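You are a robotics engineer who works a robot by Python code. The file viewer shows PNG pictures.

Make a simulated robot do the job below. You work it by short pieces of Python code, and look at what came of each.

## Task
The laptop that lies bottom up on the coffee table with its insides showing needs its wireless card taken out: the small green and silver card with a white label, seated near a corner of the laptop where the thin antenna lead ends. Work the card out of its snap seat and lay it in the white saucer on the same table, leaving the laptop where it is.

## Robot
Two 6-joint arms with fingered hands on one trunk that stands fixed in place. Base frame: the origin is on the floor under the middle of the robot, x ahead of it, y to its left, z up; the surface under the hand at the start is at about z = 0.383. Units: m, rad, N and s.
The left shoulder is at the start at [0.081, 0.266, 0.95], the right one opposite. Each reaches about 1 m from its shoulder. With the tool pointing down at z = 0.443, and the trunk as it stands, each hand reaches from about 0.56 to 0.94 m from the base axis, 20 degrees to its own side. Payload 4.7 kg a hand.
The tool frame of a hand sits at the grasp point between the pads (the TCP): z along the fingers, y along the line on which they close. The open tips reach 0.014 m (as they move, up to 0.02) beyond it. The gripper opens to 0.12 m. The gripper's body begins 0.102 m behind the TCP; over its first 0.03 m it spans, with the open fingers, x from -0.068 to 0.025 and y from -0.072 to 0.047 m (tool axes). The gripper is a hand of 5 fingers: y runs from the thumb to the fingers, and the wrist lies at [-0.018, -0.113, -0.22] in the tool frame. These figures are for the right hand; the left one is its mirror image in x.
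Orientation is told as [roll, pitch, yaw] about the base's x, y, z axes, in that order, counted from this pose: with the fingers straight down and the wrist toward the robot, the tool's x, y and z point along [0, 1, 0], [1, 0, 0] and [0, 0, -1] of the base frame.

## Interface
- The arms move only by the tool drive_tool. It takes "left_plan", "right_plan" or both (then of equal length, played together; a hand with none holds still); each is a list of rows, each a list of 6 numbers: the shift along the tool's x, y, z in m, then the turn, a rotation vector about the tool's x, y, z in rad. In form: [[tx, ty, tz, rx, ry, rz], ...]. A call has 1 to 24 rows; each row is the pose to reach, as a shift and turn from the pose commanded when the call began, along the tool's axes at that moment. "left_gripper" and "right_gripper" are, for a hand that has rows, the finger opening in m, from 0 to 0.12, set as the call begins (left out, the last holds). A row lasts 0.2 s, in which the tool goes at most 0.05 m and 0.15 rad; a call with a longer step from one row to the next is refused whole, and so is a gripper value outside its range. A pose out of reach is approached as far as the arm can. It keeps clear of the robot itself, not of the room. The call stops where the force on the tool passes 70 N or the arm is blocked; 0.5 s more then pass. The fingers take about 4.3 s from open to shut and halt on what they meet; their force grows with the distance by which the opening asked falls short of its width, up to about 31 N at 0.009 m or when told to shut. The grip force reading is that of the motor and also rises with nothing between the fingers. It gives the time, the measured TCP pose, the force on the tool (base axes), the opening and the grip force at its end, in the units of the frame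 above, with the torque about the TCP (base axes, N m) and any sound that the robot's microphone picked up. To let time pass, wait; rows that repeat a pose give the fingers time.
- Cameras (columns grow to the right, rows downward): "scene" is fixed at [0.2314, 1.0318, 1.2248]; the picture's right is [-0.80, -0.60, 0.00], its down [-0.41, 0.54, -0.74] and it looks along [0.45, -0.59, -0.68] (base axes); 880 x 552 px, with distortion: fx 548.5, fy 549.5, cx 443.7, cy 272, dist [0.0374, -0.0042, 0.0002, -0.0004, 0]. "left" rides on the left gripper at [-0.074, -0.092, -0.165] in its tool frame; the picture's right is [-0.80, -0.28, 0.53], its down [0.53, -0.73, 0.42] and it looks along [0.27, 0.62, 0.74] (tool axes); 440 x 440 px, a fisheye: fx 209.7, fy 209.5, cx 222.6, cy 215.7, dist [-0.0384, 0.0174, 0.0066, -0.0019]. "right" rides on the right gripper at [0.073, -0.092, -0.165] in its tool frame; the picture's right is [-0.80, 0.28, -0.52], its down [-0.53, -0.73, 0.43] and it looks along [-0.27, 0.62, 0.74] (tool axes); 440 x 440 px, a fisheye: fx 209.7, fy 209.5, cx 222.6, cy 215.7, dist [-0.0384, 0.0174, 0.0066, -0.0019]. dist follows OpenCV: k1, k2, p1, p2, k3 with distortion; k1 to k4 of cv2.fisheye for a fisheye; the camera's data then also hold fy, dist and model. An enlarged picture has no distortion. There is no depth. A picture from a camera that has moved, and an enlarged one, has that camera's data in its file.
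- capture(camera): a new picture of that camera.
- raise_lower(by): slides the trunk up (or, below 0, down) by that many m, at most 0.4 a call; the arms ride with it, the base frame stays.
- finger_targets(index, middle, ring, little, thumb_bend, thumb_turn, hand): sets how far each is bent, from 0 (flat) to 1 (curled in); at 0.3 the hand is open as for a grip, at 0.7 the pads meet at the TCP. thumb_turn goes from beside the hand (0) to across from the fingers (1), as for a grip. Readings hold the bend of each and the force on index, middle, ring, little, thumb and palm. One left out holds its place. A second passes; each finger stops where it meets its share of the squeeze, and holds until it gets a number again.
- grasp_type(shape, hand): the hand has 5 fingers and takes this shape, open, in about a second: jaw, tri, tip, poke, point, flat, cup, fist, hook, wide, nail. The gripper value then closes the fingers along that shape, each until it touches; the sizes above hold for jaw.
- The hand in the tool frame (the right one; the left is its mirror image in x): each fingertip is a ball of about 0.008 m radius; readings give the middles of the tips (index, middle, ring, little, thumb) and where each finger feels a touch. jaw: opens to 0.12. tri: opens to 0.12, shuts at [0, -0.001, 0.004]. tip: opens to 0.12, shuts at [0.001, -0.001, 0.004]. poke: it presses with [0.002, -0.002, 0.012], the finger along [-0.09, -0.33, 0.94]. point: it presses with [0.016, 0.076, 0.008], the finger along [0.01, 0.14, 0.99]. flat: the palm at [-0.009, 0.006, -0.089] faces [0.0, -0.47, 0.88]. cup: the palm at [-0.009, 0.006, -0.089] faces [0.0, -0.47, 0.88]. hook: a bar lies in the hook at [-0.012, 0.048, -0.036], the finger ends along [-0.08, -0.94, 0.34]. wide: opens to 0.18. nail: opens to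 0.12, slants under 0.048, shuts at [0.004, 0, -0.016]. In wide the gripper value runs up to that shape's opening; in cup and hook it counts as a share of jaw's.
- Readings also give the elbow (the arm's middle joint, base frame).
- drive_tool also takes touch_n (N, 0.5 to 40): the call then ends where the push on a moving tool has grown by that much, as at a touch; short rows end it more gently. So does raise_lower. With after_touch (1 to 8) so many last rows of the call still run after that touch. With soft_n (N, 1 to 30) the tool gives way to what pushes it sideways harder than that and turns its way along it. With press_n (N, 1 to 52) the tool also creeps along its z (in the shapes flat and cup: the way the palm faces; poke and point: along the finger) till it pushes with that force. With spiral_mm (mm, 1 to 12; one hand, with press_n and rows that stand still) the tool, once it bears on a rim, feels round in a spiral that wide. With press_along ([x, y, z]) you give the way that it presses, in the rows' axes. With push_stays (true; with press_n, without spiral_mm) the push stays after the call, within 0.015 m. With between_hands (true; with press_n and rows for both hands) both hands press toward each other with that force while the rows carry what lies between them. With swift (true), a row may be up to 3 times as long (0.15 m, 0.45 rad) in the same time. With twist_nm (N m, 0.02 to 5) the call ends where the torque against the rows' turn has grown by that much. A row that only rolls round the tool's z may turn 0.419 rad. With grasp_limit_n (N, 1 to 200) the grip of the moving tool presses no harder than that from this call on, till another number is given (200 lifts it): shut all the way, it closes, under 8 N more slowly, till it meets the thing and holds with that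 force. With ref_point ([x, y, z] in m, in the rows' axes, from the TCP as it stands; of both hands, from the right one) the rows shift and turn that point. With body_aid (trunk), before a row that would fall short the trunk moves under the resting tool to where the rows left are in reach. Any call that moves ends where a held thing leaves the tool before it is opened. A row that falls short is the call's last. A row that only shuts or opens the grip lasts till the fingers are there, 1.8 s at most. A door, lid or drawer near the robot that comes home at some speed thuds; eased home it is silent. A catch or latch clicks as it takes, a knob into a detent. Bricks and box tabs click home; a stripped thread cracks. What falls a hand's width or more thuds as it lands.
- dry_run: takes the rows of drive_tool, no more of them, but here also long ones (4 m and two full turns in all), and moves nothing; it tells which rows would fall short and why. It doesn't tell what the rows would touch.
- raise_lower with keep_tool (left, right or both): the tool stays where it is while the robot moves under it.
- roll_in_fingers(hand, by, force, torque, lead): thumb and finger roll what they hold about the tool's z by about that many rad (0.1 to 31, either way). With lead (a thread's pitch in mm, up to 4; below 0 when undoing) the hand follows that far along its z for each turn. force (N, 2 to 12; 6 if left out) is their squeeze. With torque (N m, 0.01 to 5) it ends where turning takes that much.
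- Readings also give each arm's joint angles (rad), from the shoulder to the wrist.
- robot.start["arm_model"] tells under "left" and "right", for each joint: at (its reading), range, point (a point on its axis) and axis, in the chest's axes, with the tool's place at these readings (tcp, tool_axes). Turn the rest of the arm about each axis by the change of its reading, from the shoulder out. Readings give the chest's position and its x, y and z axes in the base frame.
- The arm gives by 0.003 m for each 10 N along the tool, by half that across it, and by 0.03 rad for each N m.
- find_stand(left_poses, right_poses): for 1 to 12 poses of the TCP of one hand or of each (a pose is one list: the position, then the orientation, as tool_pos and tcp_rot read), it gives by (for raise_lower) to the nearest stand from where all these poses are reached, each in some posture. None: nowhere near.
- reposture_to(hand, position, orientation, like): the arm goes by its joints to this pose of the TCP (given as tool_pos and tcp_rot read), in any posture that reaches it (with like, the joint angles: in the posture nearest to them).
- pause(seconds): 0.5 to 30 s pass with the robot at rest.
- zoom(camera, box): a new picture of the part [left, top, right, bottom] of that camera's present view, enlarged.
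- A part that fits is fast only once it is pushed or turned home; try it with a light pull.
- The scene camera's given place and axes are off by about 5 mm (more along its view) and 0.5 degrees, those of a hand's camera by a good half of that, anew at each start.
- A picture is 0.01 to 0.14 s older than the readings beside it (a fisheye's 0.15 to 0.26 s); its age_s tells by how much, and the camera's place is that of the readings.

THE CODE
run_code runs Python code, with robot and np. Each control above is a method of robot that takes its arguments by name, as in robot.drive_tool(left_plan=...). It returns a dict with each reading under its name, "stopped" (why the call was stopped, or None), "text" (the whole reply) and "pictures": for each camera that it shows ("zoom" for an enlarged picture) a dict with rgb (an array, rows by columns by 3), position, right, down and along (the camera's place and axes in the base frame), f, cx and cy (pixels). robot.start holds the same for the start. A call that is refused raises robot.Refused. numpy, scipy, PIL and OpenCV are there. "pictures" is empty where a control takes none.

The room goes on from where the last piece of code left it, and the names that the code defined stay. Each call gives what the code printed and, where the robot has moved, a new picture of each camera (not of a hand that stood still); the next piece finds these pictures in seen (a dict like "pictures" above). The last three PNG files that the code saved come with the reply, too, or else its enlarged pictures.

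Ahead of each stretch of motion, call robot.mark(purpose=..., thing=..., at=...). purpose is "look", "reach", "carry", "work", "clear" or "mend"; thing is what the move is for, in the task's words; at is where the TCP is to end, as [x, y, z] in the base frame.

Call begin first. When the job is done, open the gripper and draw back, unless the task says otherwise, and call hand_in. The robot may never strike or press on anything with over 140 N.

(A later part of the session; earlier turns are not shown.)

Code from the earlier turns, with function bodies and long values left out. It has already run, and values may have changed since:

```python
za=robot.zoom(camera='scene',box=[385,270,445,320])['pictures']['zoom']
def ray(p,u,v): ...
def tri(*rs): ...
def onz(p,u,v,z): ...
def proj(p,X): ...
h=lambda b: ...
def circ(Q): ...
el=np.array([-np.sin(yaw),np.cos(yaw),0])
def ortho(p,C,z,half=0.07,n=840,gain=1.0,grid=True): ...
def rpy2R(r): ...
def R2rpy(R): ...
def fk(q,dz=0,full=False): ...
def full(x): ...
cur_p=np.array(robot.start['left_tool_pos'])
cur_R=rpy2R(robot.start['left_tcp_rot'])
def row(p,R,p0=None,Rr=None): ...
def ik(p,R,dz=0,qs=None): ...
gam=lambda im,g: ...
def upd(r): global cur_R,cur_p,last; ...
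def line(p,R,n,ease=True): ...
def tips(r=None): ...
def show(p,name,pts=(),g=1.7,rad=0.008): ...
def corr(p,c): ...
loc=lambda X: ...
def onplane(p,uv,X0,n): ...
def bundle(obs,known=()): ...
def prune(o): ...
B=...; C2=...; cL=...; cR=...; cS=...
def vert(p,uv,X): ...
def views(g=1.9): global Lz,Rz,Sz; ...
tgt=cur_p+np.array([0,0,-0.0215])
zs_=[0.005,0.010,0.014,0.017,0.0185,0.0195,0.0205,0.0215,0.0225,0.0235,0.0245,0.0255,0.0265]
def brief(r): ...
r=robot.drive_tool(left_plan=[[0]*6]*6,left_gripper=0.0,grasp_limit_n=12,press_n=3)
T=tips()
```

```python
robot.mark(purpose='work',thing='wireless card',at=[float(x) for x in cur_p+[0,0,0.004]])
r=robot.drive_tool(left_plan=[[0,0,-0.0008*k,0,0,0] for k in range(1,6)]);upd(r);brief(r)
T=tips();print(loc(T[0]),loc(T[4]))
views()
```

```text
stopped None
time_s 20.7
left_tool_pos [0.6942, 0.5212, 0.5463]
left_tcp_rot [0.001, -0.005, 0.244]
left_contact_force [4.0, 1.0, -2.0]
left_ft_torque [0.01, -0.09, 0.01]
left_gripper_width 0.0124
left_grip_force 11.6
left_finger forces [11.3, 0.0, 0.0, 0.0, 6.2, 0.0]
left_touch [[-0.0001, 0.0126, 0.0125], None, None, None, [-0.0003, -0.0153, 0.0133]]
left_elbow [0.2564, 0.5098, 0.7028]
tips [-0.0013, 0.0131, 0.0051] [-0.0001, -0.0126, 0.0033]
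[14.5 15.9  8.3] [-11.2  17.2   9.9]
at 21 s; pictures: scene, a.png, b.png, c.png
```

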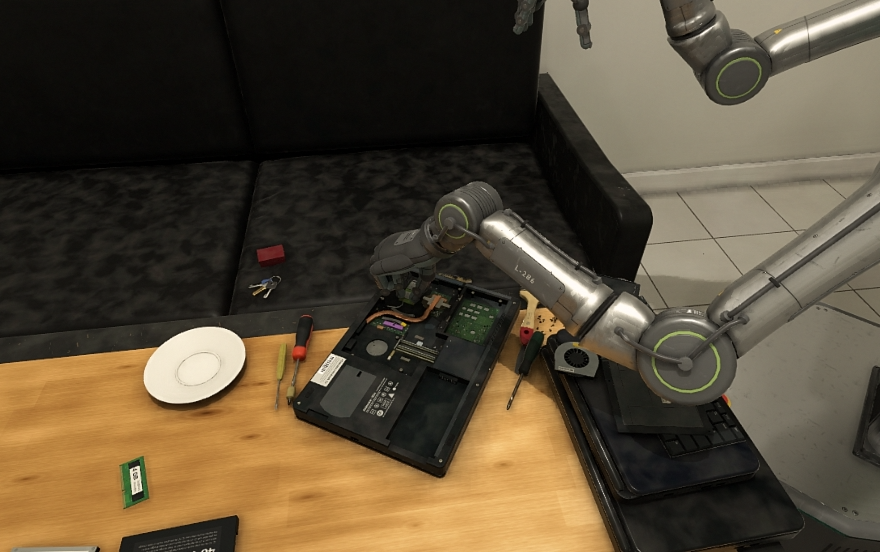

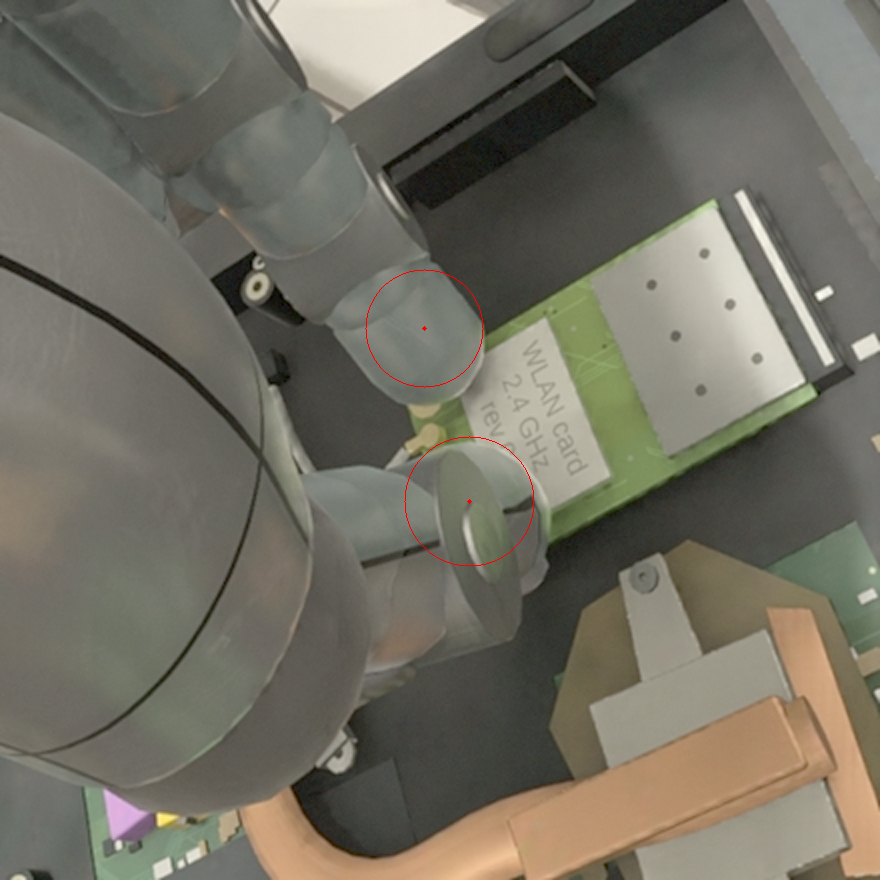

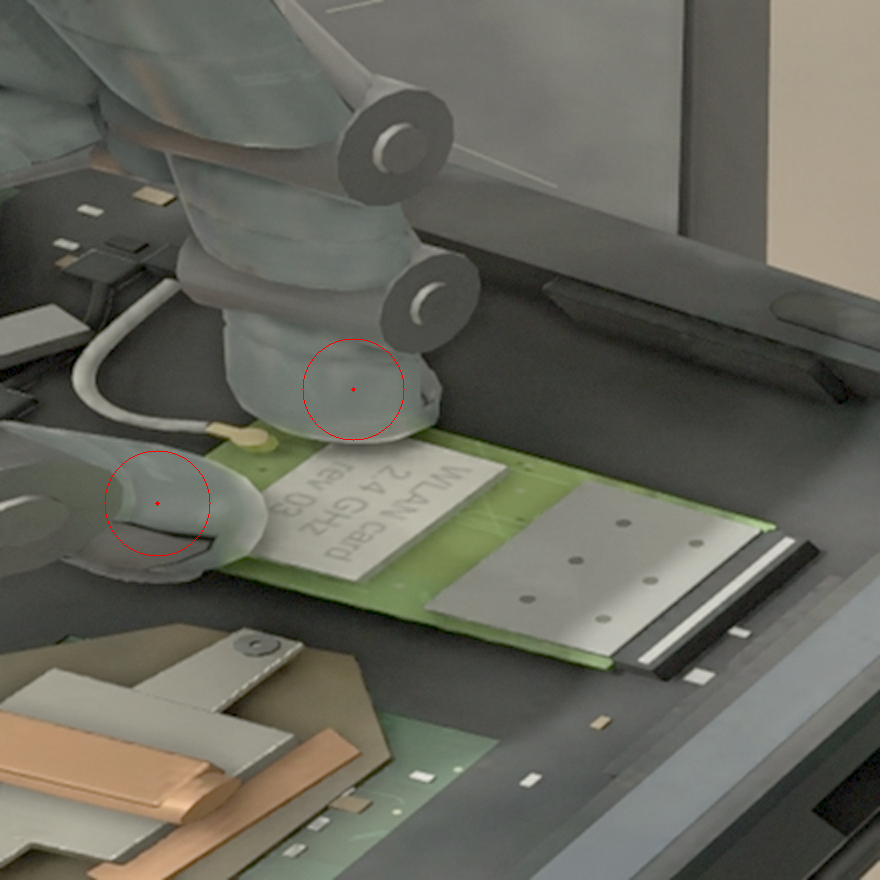

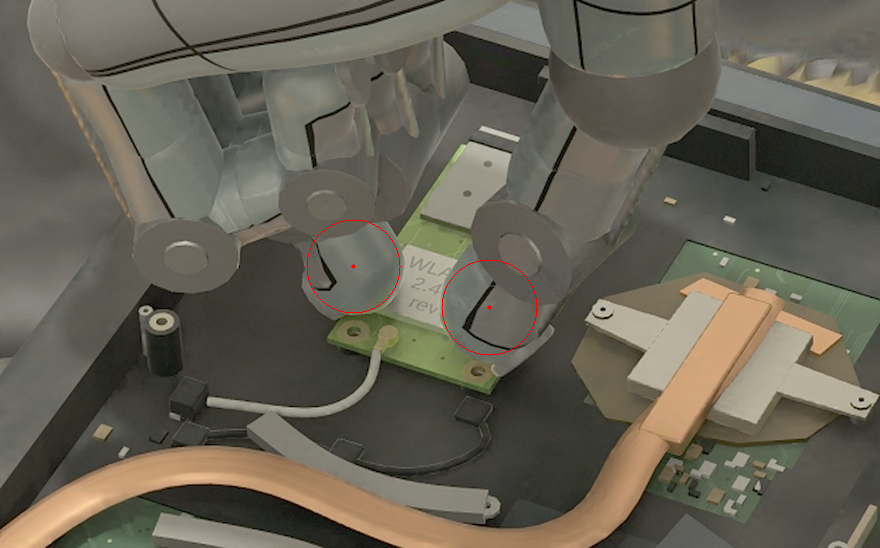

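```python
robot.mark(purpose='work',thing='wireless card',at=[float(x) for x in cur_p+[0,0,0.005]])
r=robot.drive_tool(left_plan=[[0,0.0008*min(1,k/3),-0.0007*k,0,0,0] for k in range(1,8)]);upd(r);brief(r)
T=tips();print(loc(T[0]),loc(T[4]))
views()
```

```text
stopped None
time_s 22.3
left_tool_pos [0.6925, 0.5209, 0.5515]
left_tcp_rot [0.001, 0.0, 0.243]
left_contact_force [-0.2, -0.1, 0.5]
left_ft_torque [0.01, 0.0, -0.03]
left_gripper_width 0.0139
left_grip_force 5.7
left_finger forces [3.4, 0.0, 0.0, 0.0, 2.6, 0.0]
left_touch [[-0.0016, 0.0129, 0.0129], None, None, None, [0.0005, -0.0162, 0.013]]
left_elbow [0.2534, 0.5124, 0.7055]
tips [-0.0006, 0.0119, 0.0046] [0.0004, -0.015, 0.0034]
  > heard: pop
[11.6 16.7 13.9] [-15.3  17.8  15.1]
at 22 s; pictures: scene, left, a.png, b.png, c.png
```

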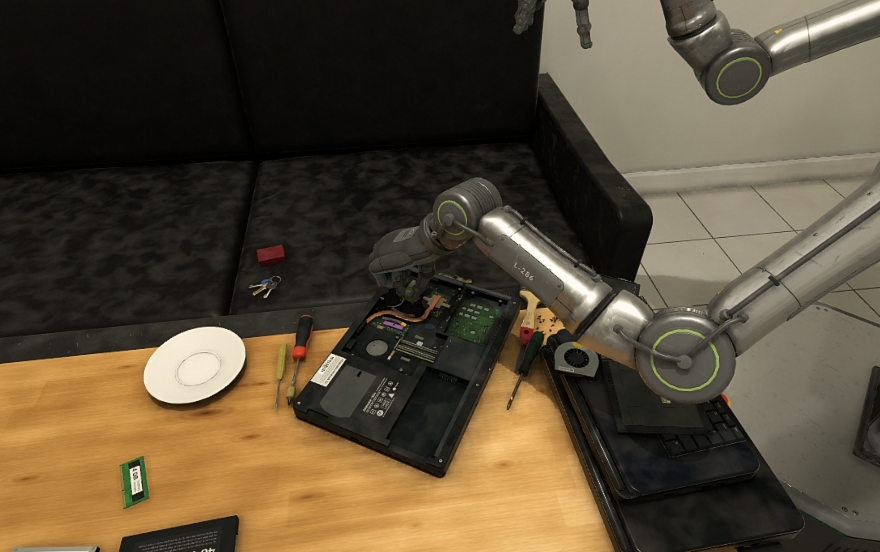

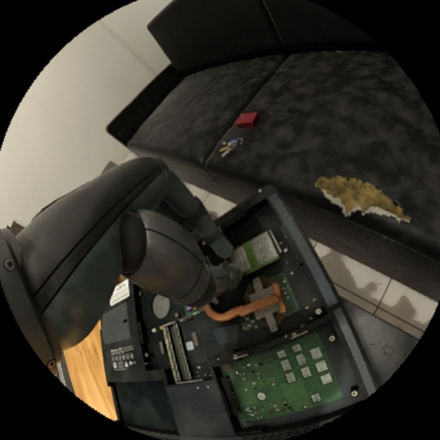

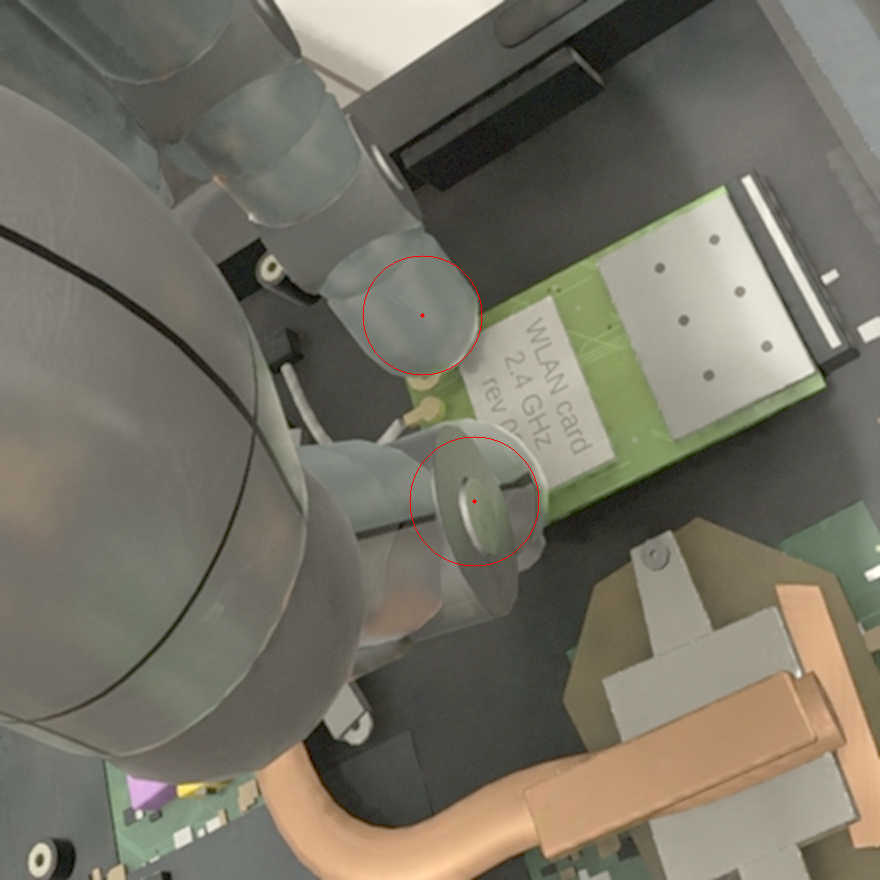

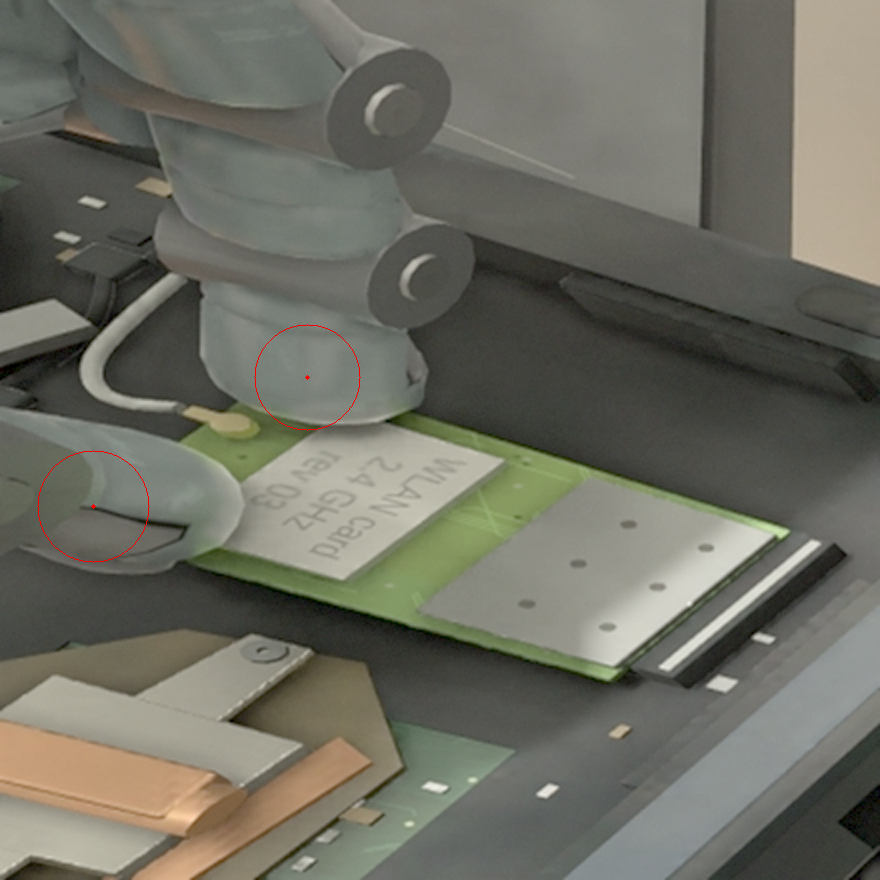

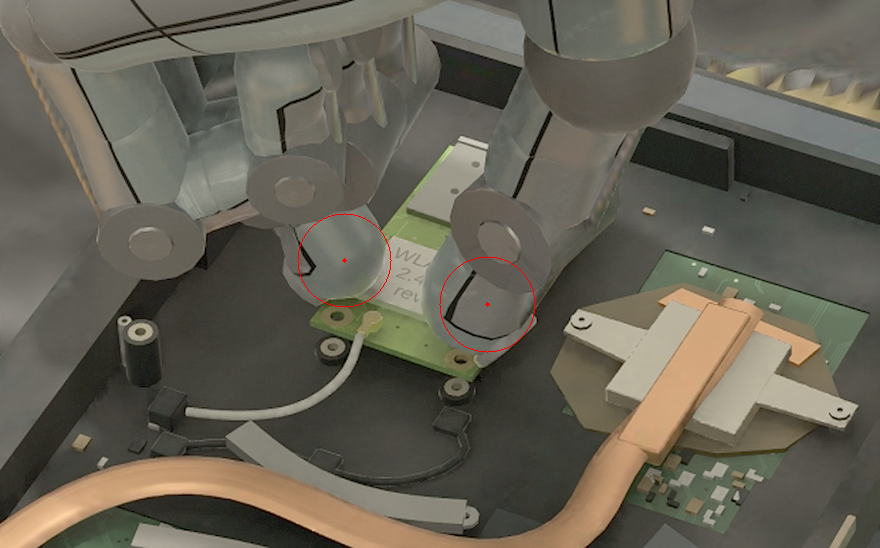

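```python
Sa=robot.zoom(camera='scene',box=[380,292,416,316])['pictures']['zoom']
La=robot.zoom(camera='left',box=[200,245,240,285])['pictures']['zoom']
uv=proj(robot.capture(camera='right')['pictures']['right'],B['plug']);print(uv)
Ra=robot.zoom(camera='right',box=[0,int(uv[1]-9),16,int(uv[1]+9)])['pictures']['zoom']
show(Sa,'a.png');show(La,'b.png');show(Ra,'c.png')
```

```text
[  5.6297 191.9708]
at 22 s; pictures: a.png, b.png, c.png
```

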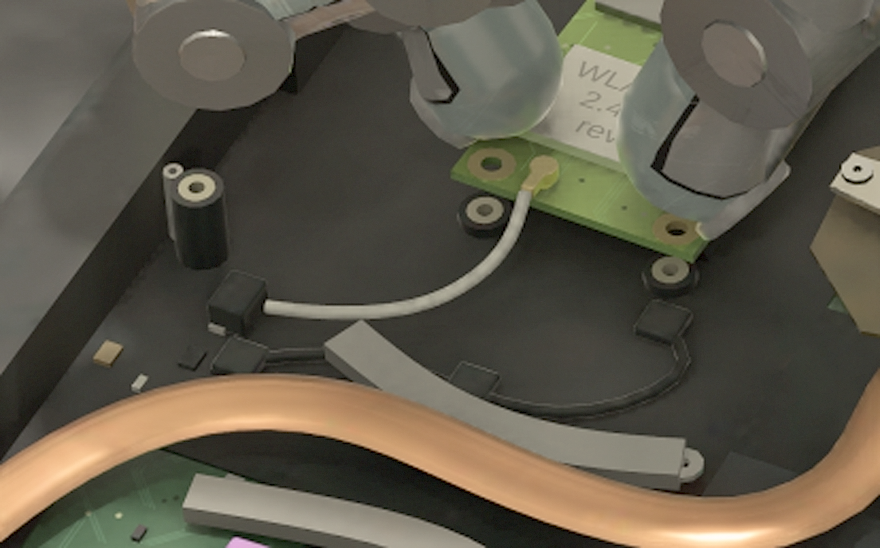

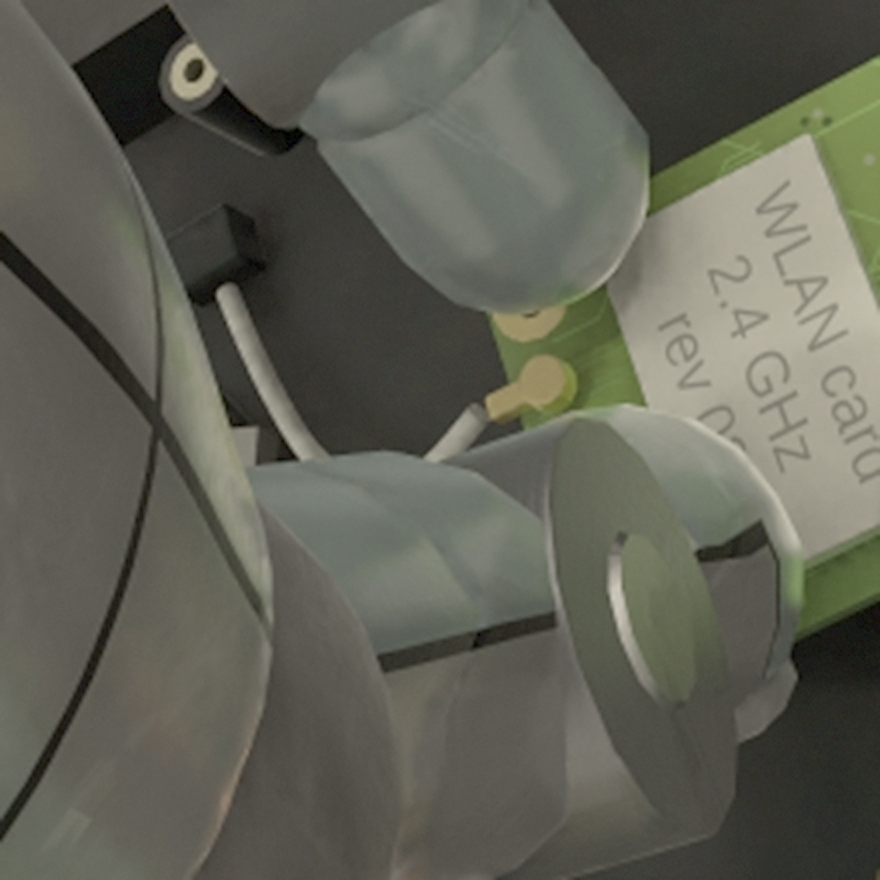

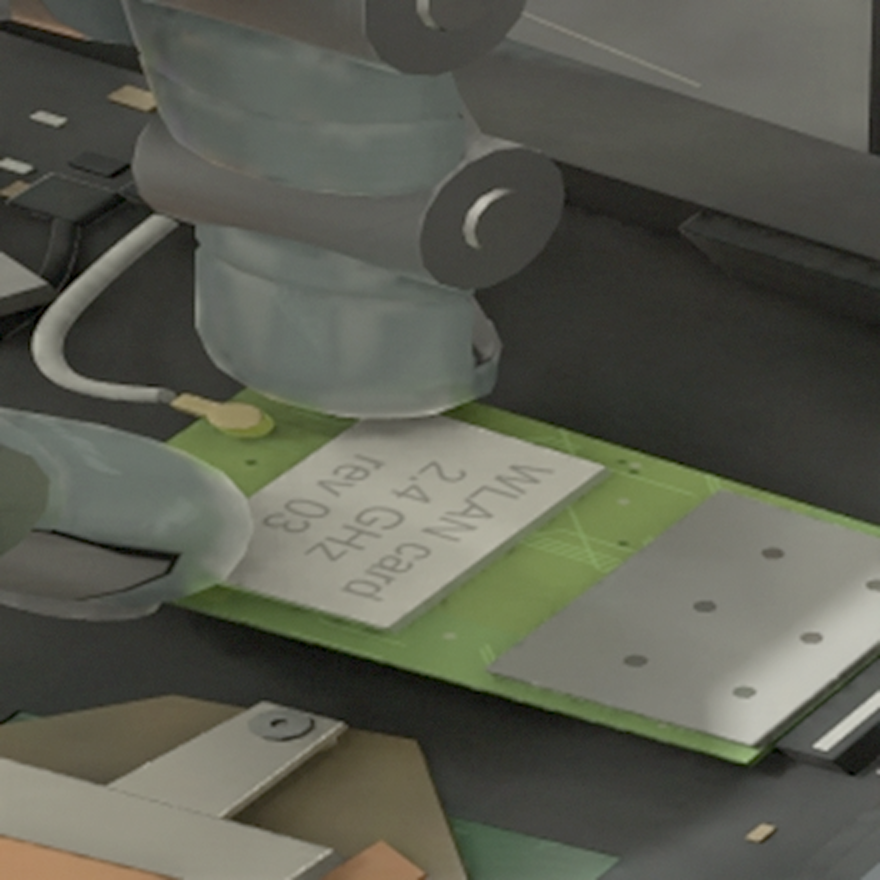

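```python
c=robot.capture(camera='left');print(c['text'])
A_=tri(ray(corr(Sa,cS),266,307),ray(corr(La,cL),*h((226,288))))[0];Pl=tri(ray(corr(Sa,cS),527,191),ray(corr(La,cL),*h((486,411))),ray(corr(Ra,cR),*h((172,400))))[0]
print(loc(A_),loc(Pl),np.linalg.norm(A_-Pl))
path=[(132,396),(170,402),(210,406),(250,406),(280,397),(298,378),(309,345)]
Q=np.array([onz(corr(za,cS),*p_,C2[2]+0.0005) for p_ in path]);print(np.linalg.norm(np.diff(Q,axis=0),axis=1).sum())
for k,(a,b) in {'d1':((714,239),(706,548)),'d3':((766,346),(607,627)),'d4':((660,268),(628,524)),'d6':((709,375),(527,604)),'lab1':((551,296),(504,461)),'lab2':((614,458),(343,577)),'plug':((429,407),(234,423))}.items():
    print(k,loc(tri(ray(corr(Lz,cL),*h(a)),ray(corr(Rz,cR),*h(b)))[0]),loc(B[k]))
```

```text
taken
[25.9 46.7 -0.3] [ 3.5 26.5  8. ] 0.0313556738582125
0.036657599084780376
d1 [  6.9 -20.1   0.4] [  7.7 -21.8   1.8]
d3 [ -9.4 -19.8   0.4] [ -8.4 -21.6   1.8]
d4 [  7.1 -12.    0.9] [  7.9 -13.7   1.6]
d6 [ -9.3 -11.8   0.9] [ -8.3 -13.6   1.7]
lab1 [11.5  3.3  1.4] [12.   1.7  1.3]
lab2 [-12.6   3.9   1.2] [-12.1   1.6   1.5]
plug [ 5.7 25.3  2.6] [ 5.1 22.5  2.2]
at 22 s; pictures: none, as the robot has not moved
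```

```python
robot.mark(purpose='work',thing='wireless card',at=[float(x) for x in cur_p+[0,0,0.016]])
r=robot.drive_tool(left_plan=[[0,0,-0.0016*k,0,0,0] for k in range(1,11)],left_gripper=0.0,grasp_limit_n=12,touch_n=4);upd(r);brief(r)
T=tips();print(loc(T[0]),loc(T[4]))
views()
```

```text
stopped None
time_s 24.7
left_tool_pos [0.694, 0.5227, 0.568]
left_tcp_rot [0.001, 0.0, 0.243]
left_contact_force [0.9, 0.1, -0.9]
left_ft_torque [-0.01, 0.02, -0.03]
left_gripper_width 0.0139
left_grip_force 5.0
left_finger forces [3.5, 0.0, 0.0, 0.1, 2.6, 0.0]
left_touch [[-0.001, 0.013, 0.0126], None, None, None, [-0.0014, -0.017, 0.0119]]
left_elbow [0.2594, 0.5188, 0.7113]
tips [-0.0006, 0.0119, 0.0046] [0.0004, -0.015, 0.0034]
[13.5 18.1 30.4] [-13.4  19.2  31.6]
at 25 s; pictures: scene, left, a.png, b.png, c.png
```

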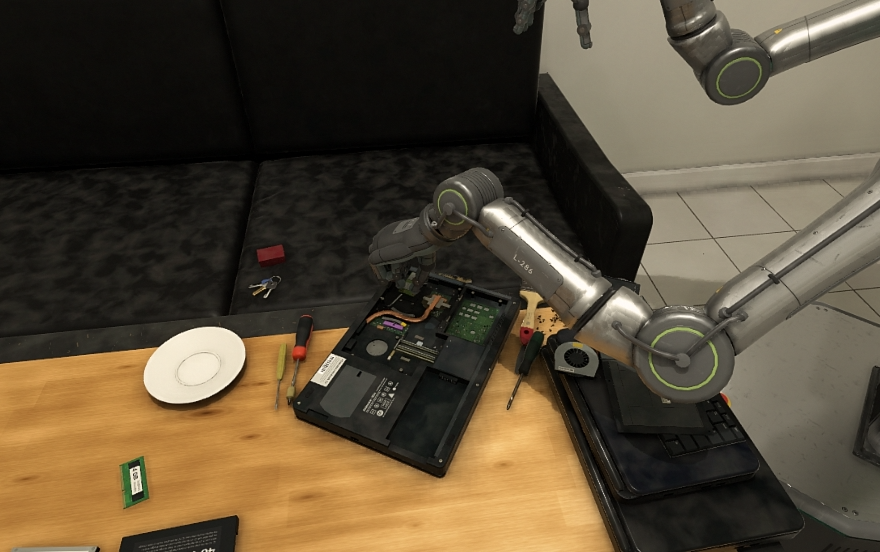

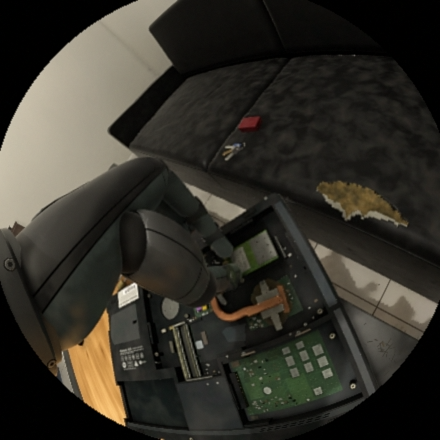

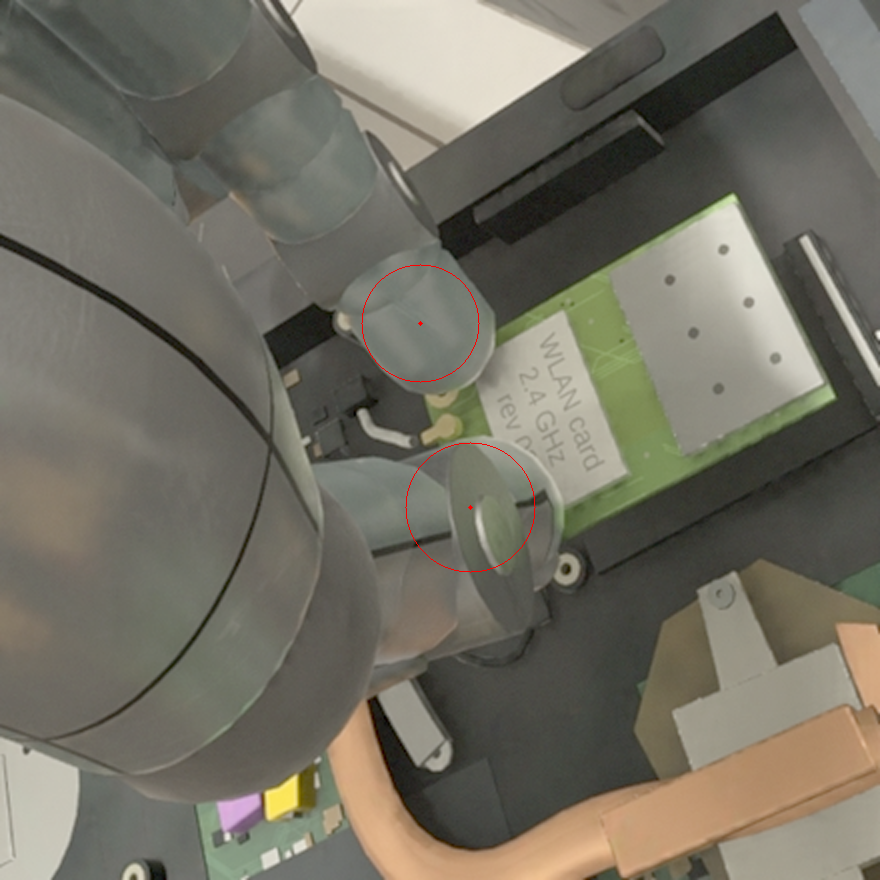

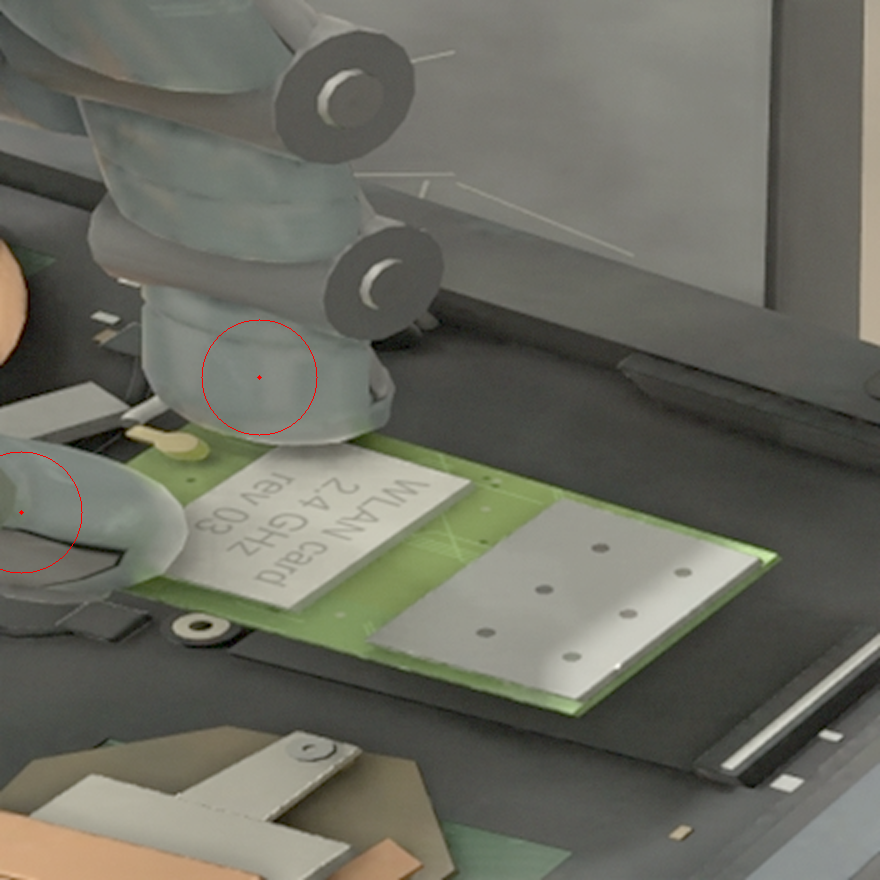

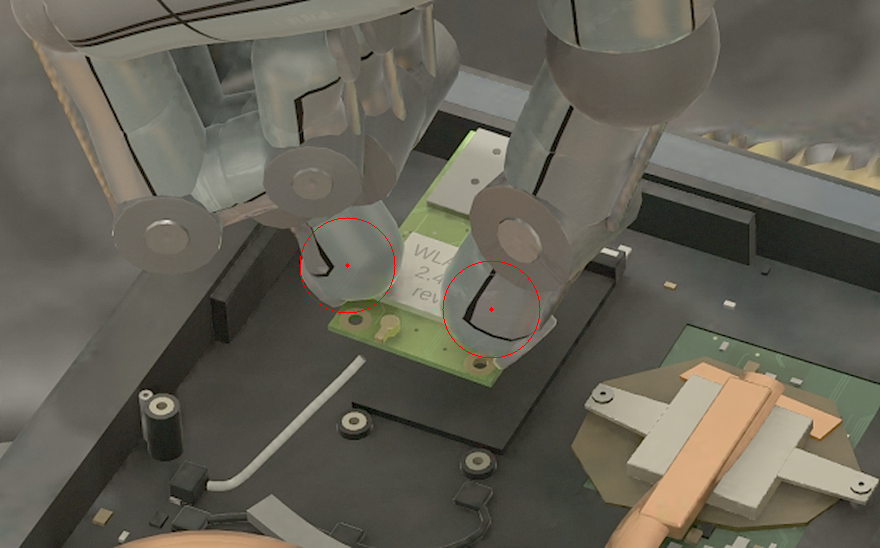

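```python
robot.mark(purpose='work',thing='wireless card',at=[float(x) for x in cur_p+[0,0,0.02]])
r=robot.drive_tool(left_plan=[[0,0,-0.002*k,0,0,0] for k in range(1,11)],touch_n=2.5);upd(r);brief(r)
T=tips();print(loc(T[0]),loc(T[4]))
views()
Sa=robot.zoom(camera='scene',box=[365,265,445,320])['pictures']['zoom'];show(Sa,'c.png')
```

```text
stopped None
time_s 27.4
left_tool_pos [0.6926, 0.5223, 0.5871]
left_tcp_rot [0.001, 0.0, 0.243]
left_contact_force [0.4, 1.6, -1.6]
left_ft_torque [-0.03, 0.04, 0.02]
left_gripper_width 0.0126
left_grip_force 12.0
left_finger forces [6.3, 0.1, 0.0, 0.1, 5.7, 0.0]
left_touch [[-0.0009, 0.013, 0.0132], None, None, None, [0.0003, -0.0162, 0.0128]]
left_elbow [0.2616, 0.5245, 0.7182]
tips [-0.0006, 0.0119, 0.0046] [0.0012, -0.0133, 0.0033]
[12.  18.1 49.5] [-13.2  19.9  50.8]
at 27 s; pictures: scene, left, a.png, b.png, c.png
```

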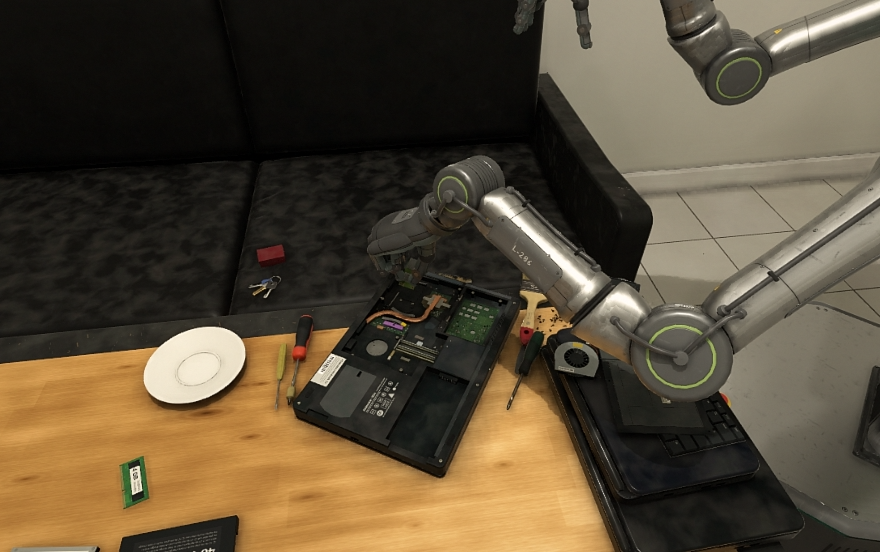

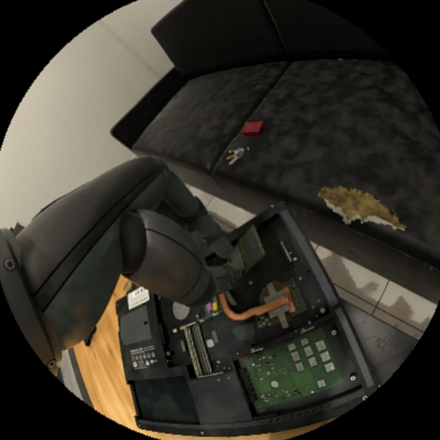

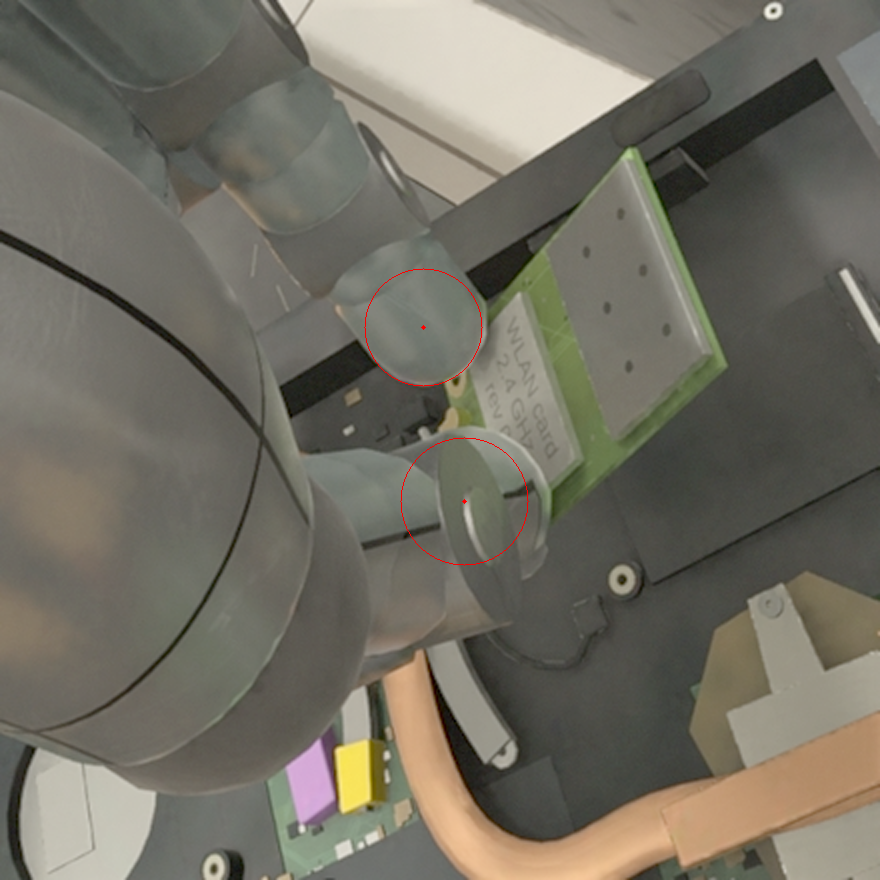

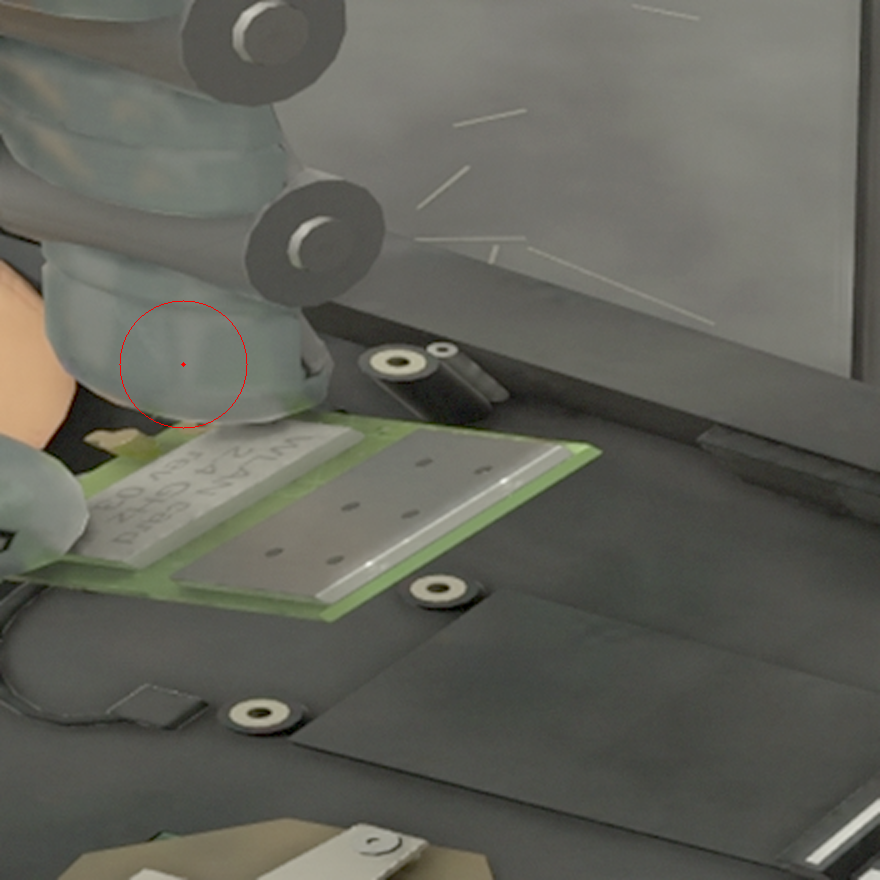

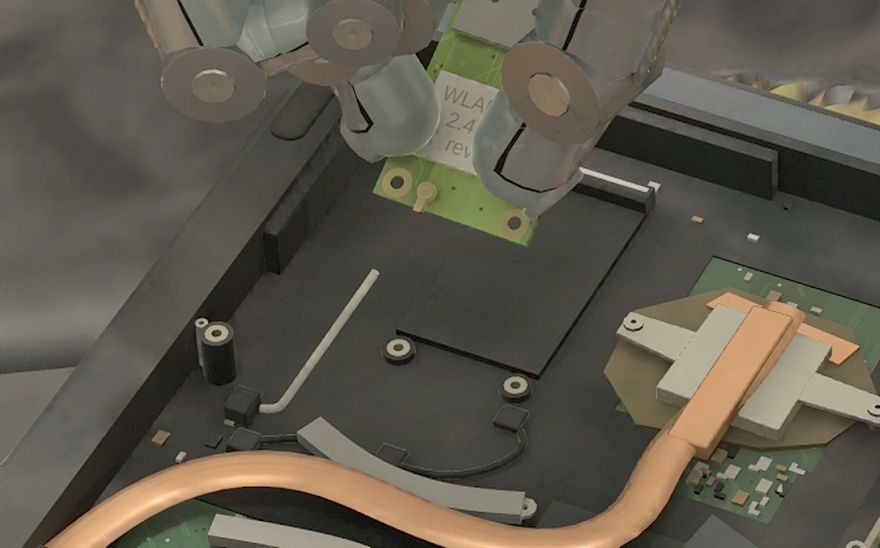

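```python
a=np.array([-0.021,0.012,0.016]);b=np.array([-0.046,0.016,0.018])
rows=[list(a*k/5)+[0,0,0] for k in range(1,6)]+[list(a+(b-a)*k/10)+[0,0,0] for k in range(1,11)]
rows=[[float(x) for x in r_] for r_ in rows]
robot.mark(purpose='work',thing='wireless card',at=[float(x) for x in cur_p+cur_R@b])
r=robot.drive_tool(left_plan=rows,touch_n=4);upd(r);brief(r)
T=tips();print(loc(T[0]),loc(T[4]))
views()
Sa=robot.zoom(camera='scene',box=[365,255,455,320])['pictures']['zoom'];show(Sa,'c.png')
```

```text
stopped None
time_s 31.2
left_tool_pos [0.7196, 0.4822, 0.5712]
left_tcp_rot [0.001, 0.0, 0.243]
left_contact_force [0.0, 2.6, -1.0]
left_ft_torque [0.08, 0.0, 0.02]
left_gripper_width 0.0124
left_grip_force 11.6
left_finger forces [8.3, 0.1, 0.1, 0.0, 8.1, 0.0]
left_touch [[-0.0011, 0.0128, 0.0134], None, None, None, [0.0008, -0.0171, 0.0134]]
left_elbow [0.2868, 0.4817, 0.7003]
tips [-0.0006, 0.0119, 0.0046] [0.0012, -0.0133, 0.0033]
[ 28.5 -27.4  33.6] [  3.3 -25.5  34.9]
at 31 s; pictures: scene, left, a.png, b.png, c.png
```

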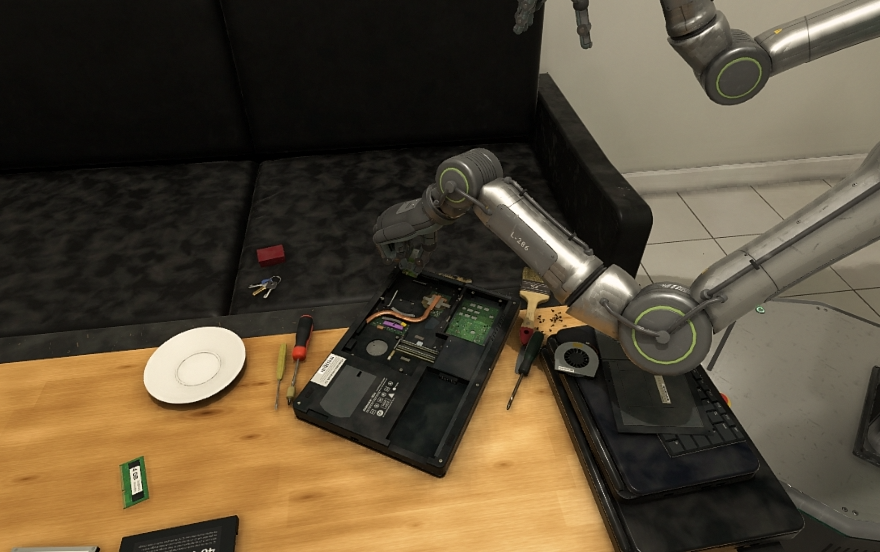

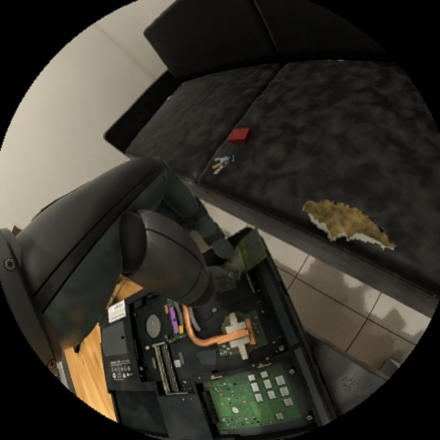

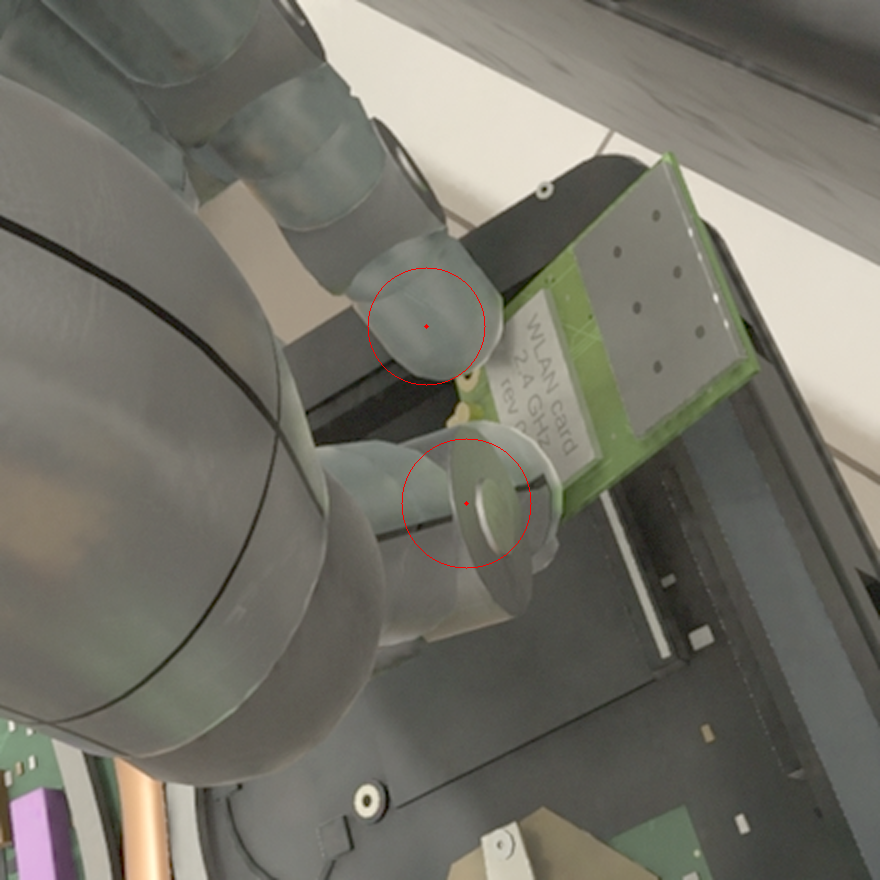

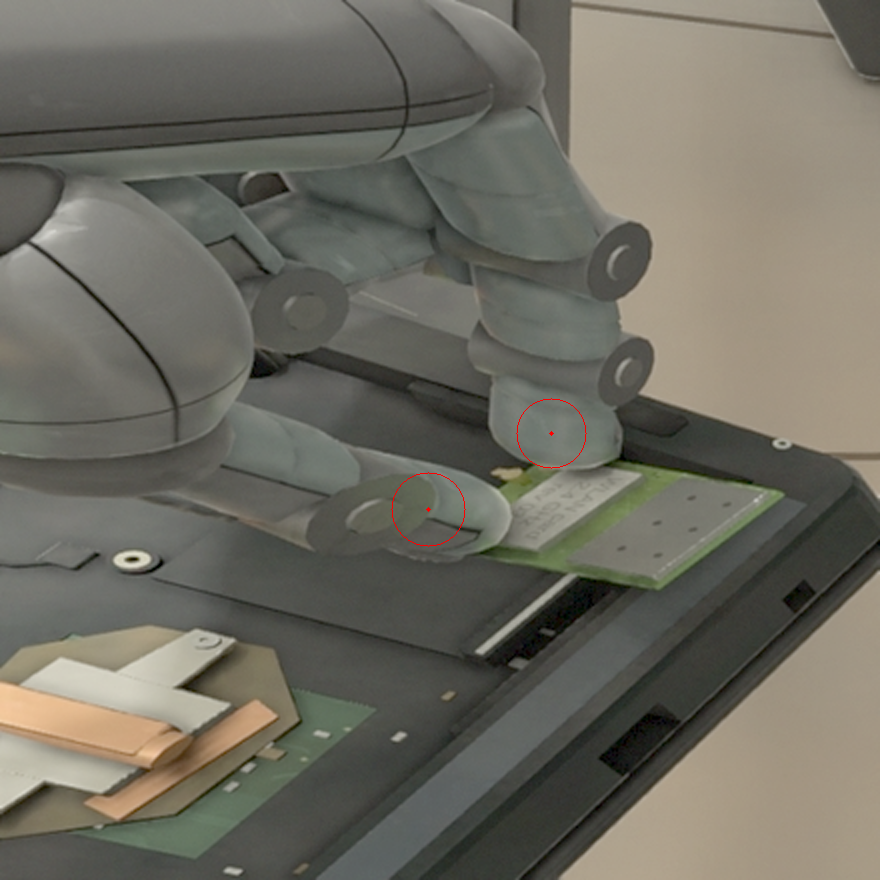

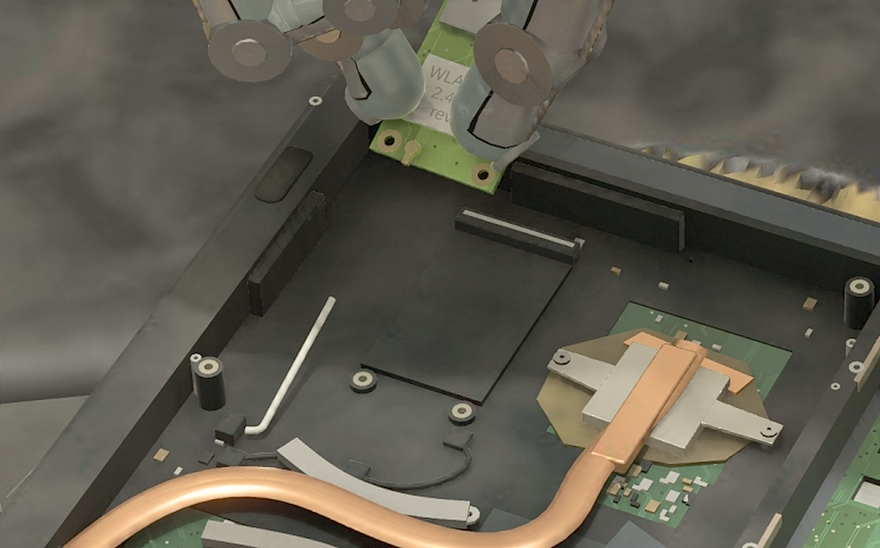

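```python
b=np.array([-0.024,0.0,-0.005])
robot.mark(purpose='work',thing='wireless card',at=[float(x) for x in cur_p+cur_R@b])
r=robot.drive_tool(left_plan=[[float(x) for x in b*k/8]+[0,0,0] for k in range(1,9)],grasp_limit_n=17,touch_n=5);upd(r);brief(r)
T=tips();print(loc(T[0]),loc(T[4]))
views()
Sa=robot.zoom(camera='scene',box=[360,240,470,320])['pictures']['zoom'];show(Sa,'c.png')
```

```text
stopped None
time_s 33.3
left_tool_pos [0.7251, 0.4578, 0.5757]
left_tcp_rot [0.001, 0.0, 0.243]
left_contact_force [-0.1, -0.6, 0.2]
left_ft_torque [0.01, -0.04, 0.0]
left_gripper_width 0.012
left_grip_force 7.8
left_finger forces [4.5, 0.1, 0.1, 0.1, 4.8, 0.0]
left_touch [[-0.0007, 0.0125, 0.0147], None, None, None, [-0.0003, -0.0166, 0.0134]]
left_elbow [0.2972, 0.4683, 0.6979]
tips [-0.0006, 0.0119, 0.0046] [-0.0004, -0.014, 0.0037]
  > heard: rip
[ 27.9 -52.4  38.1] [  2.  -52.1  39. ]
at 33 s; pictures: scene, left, a.png, b.png, c.png
```

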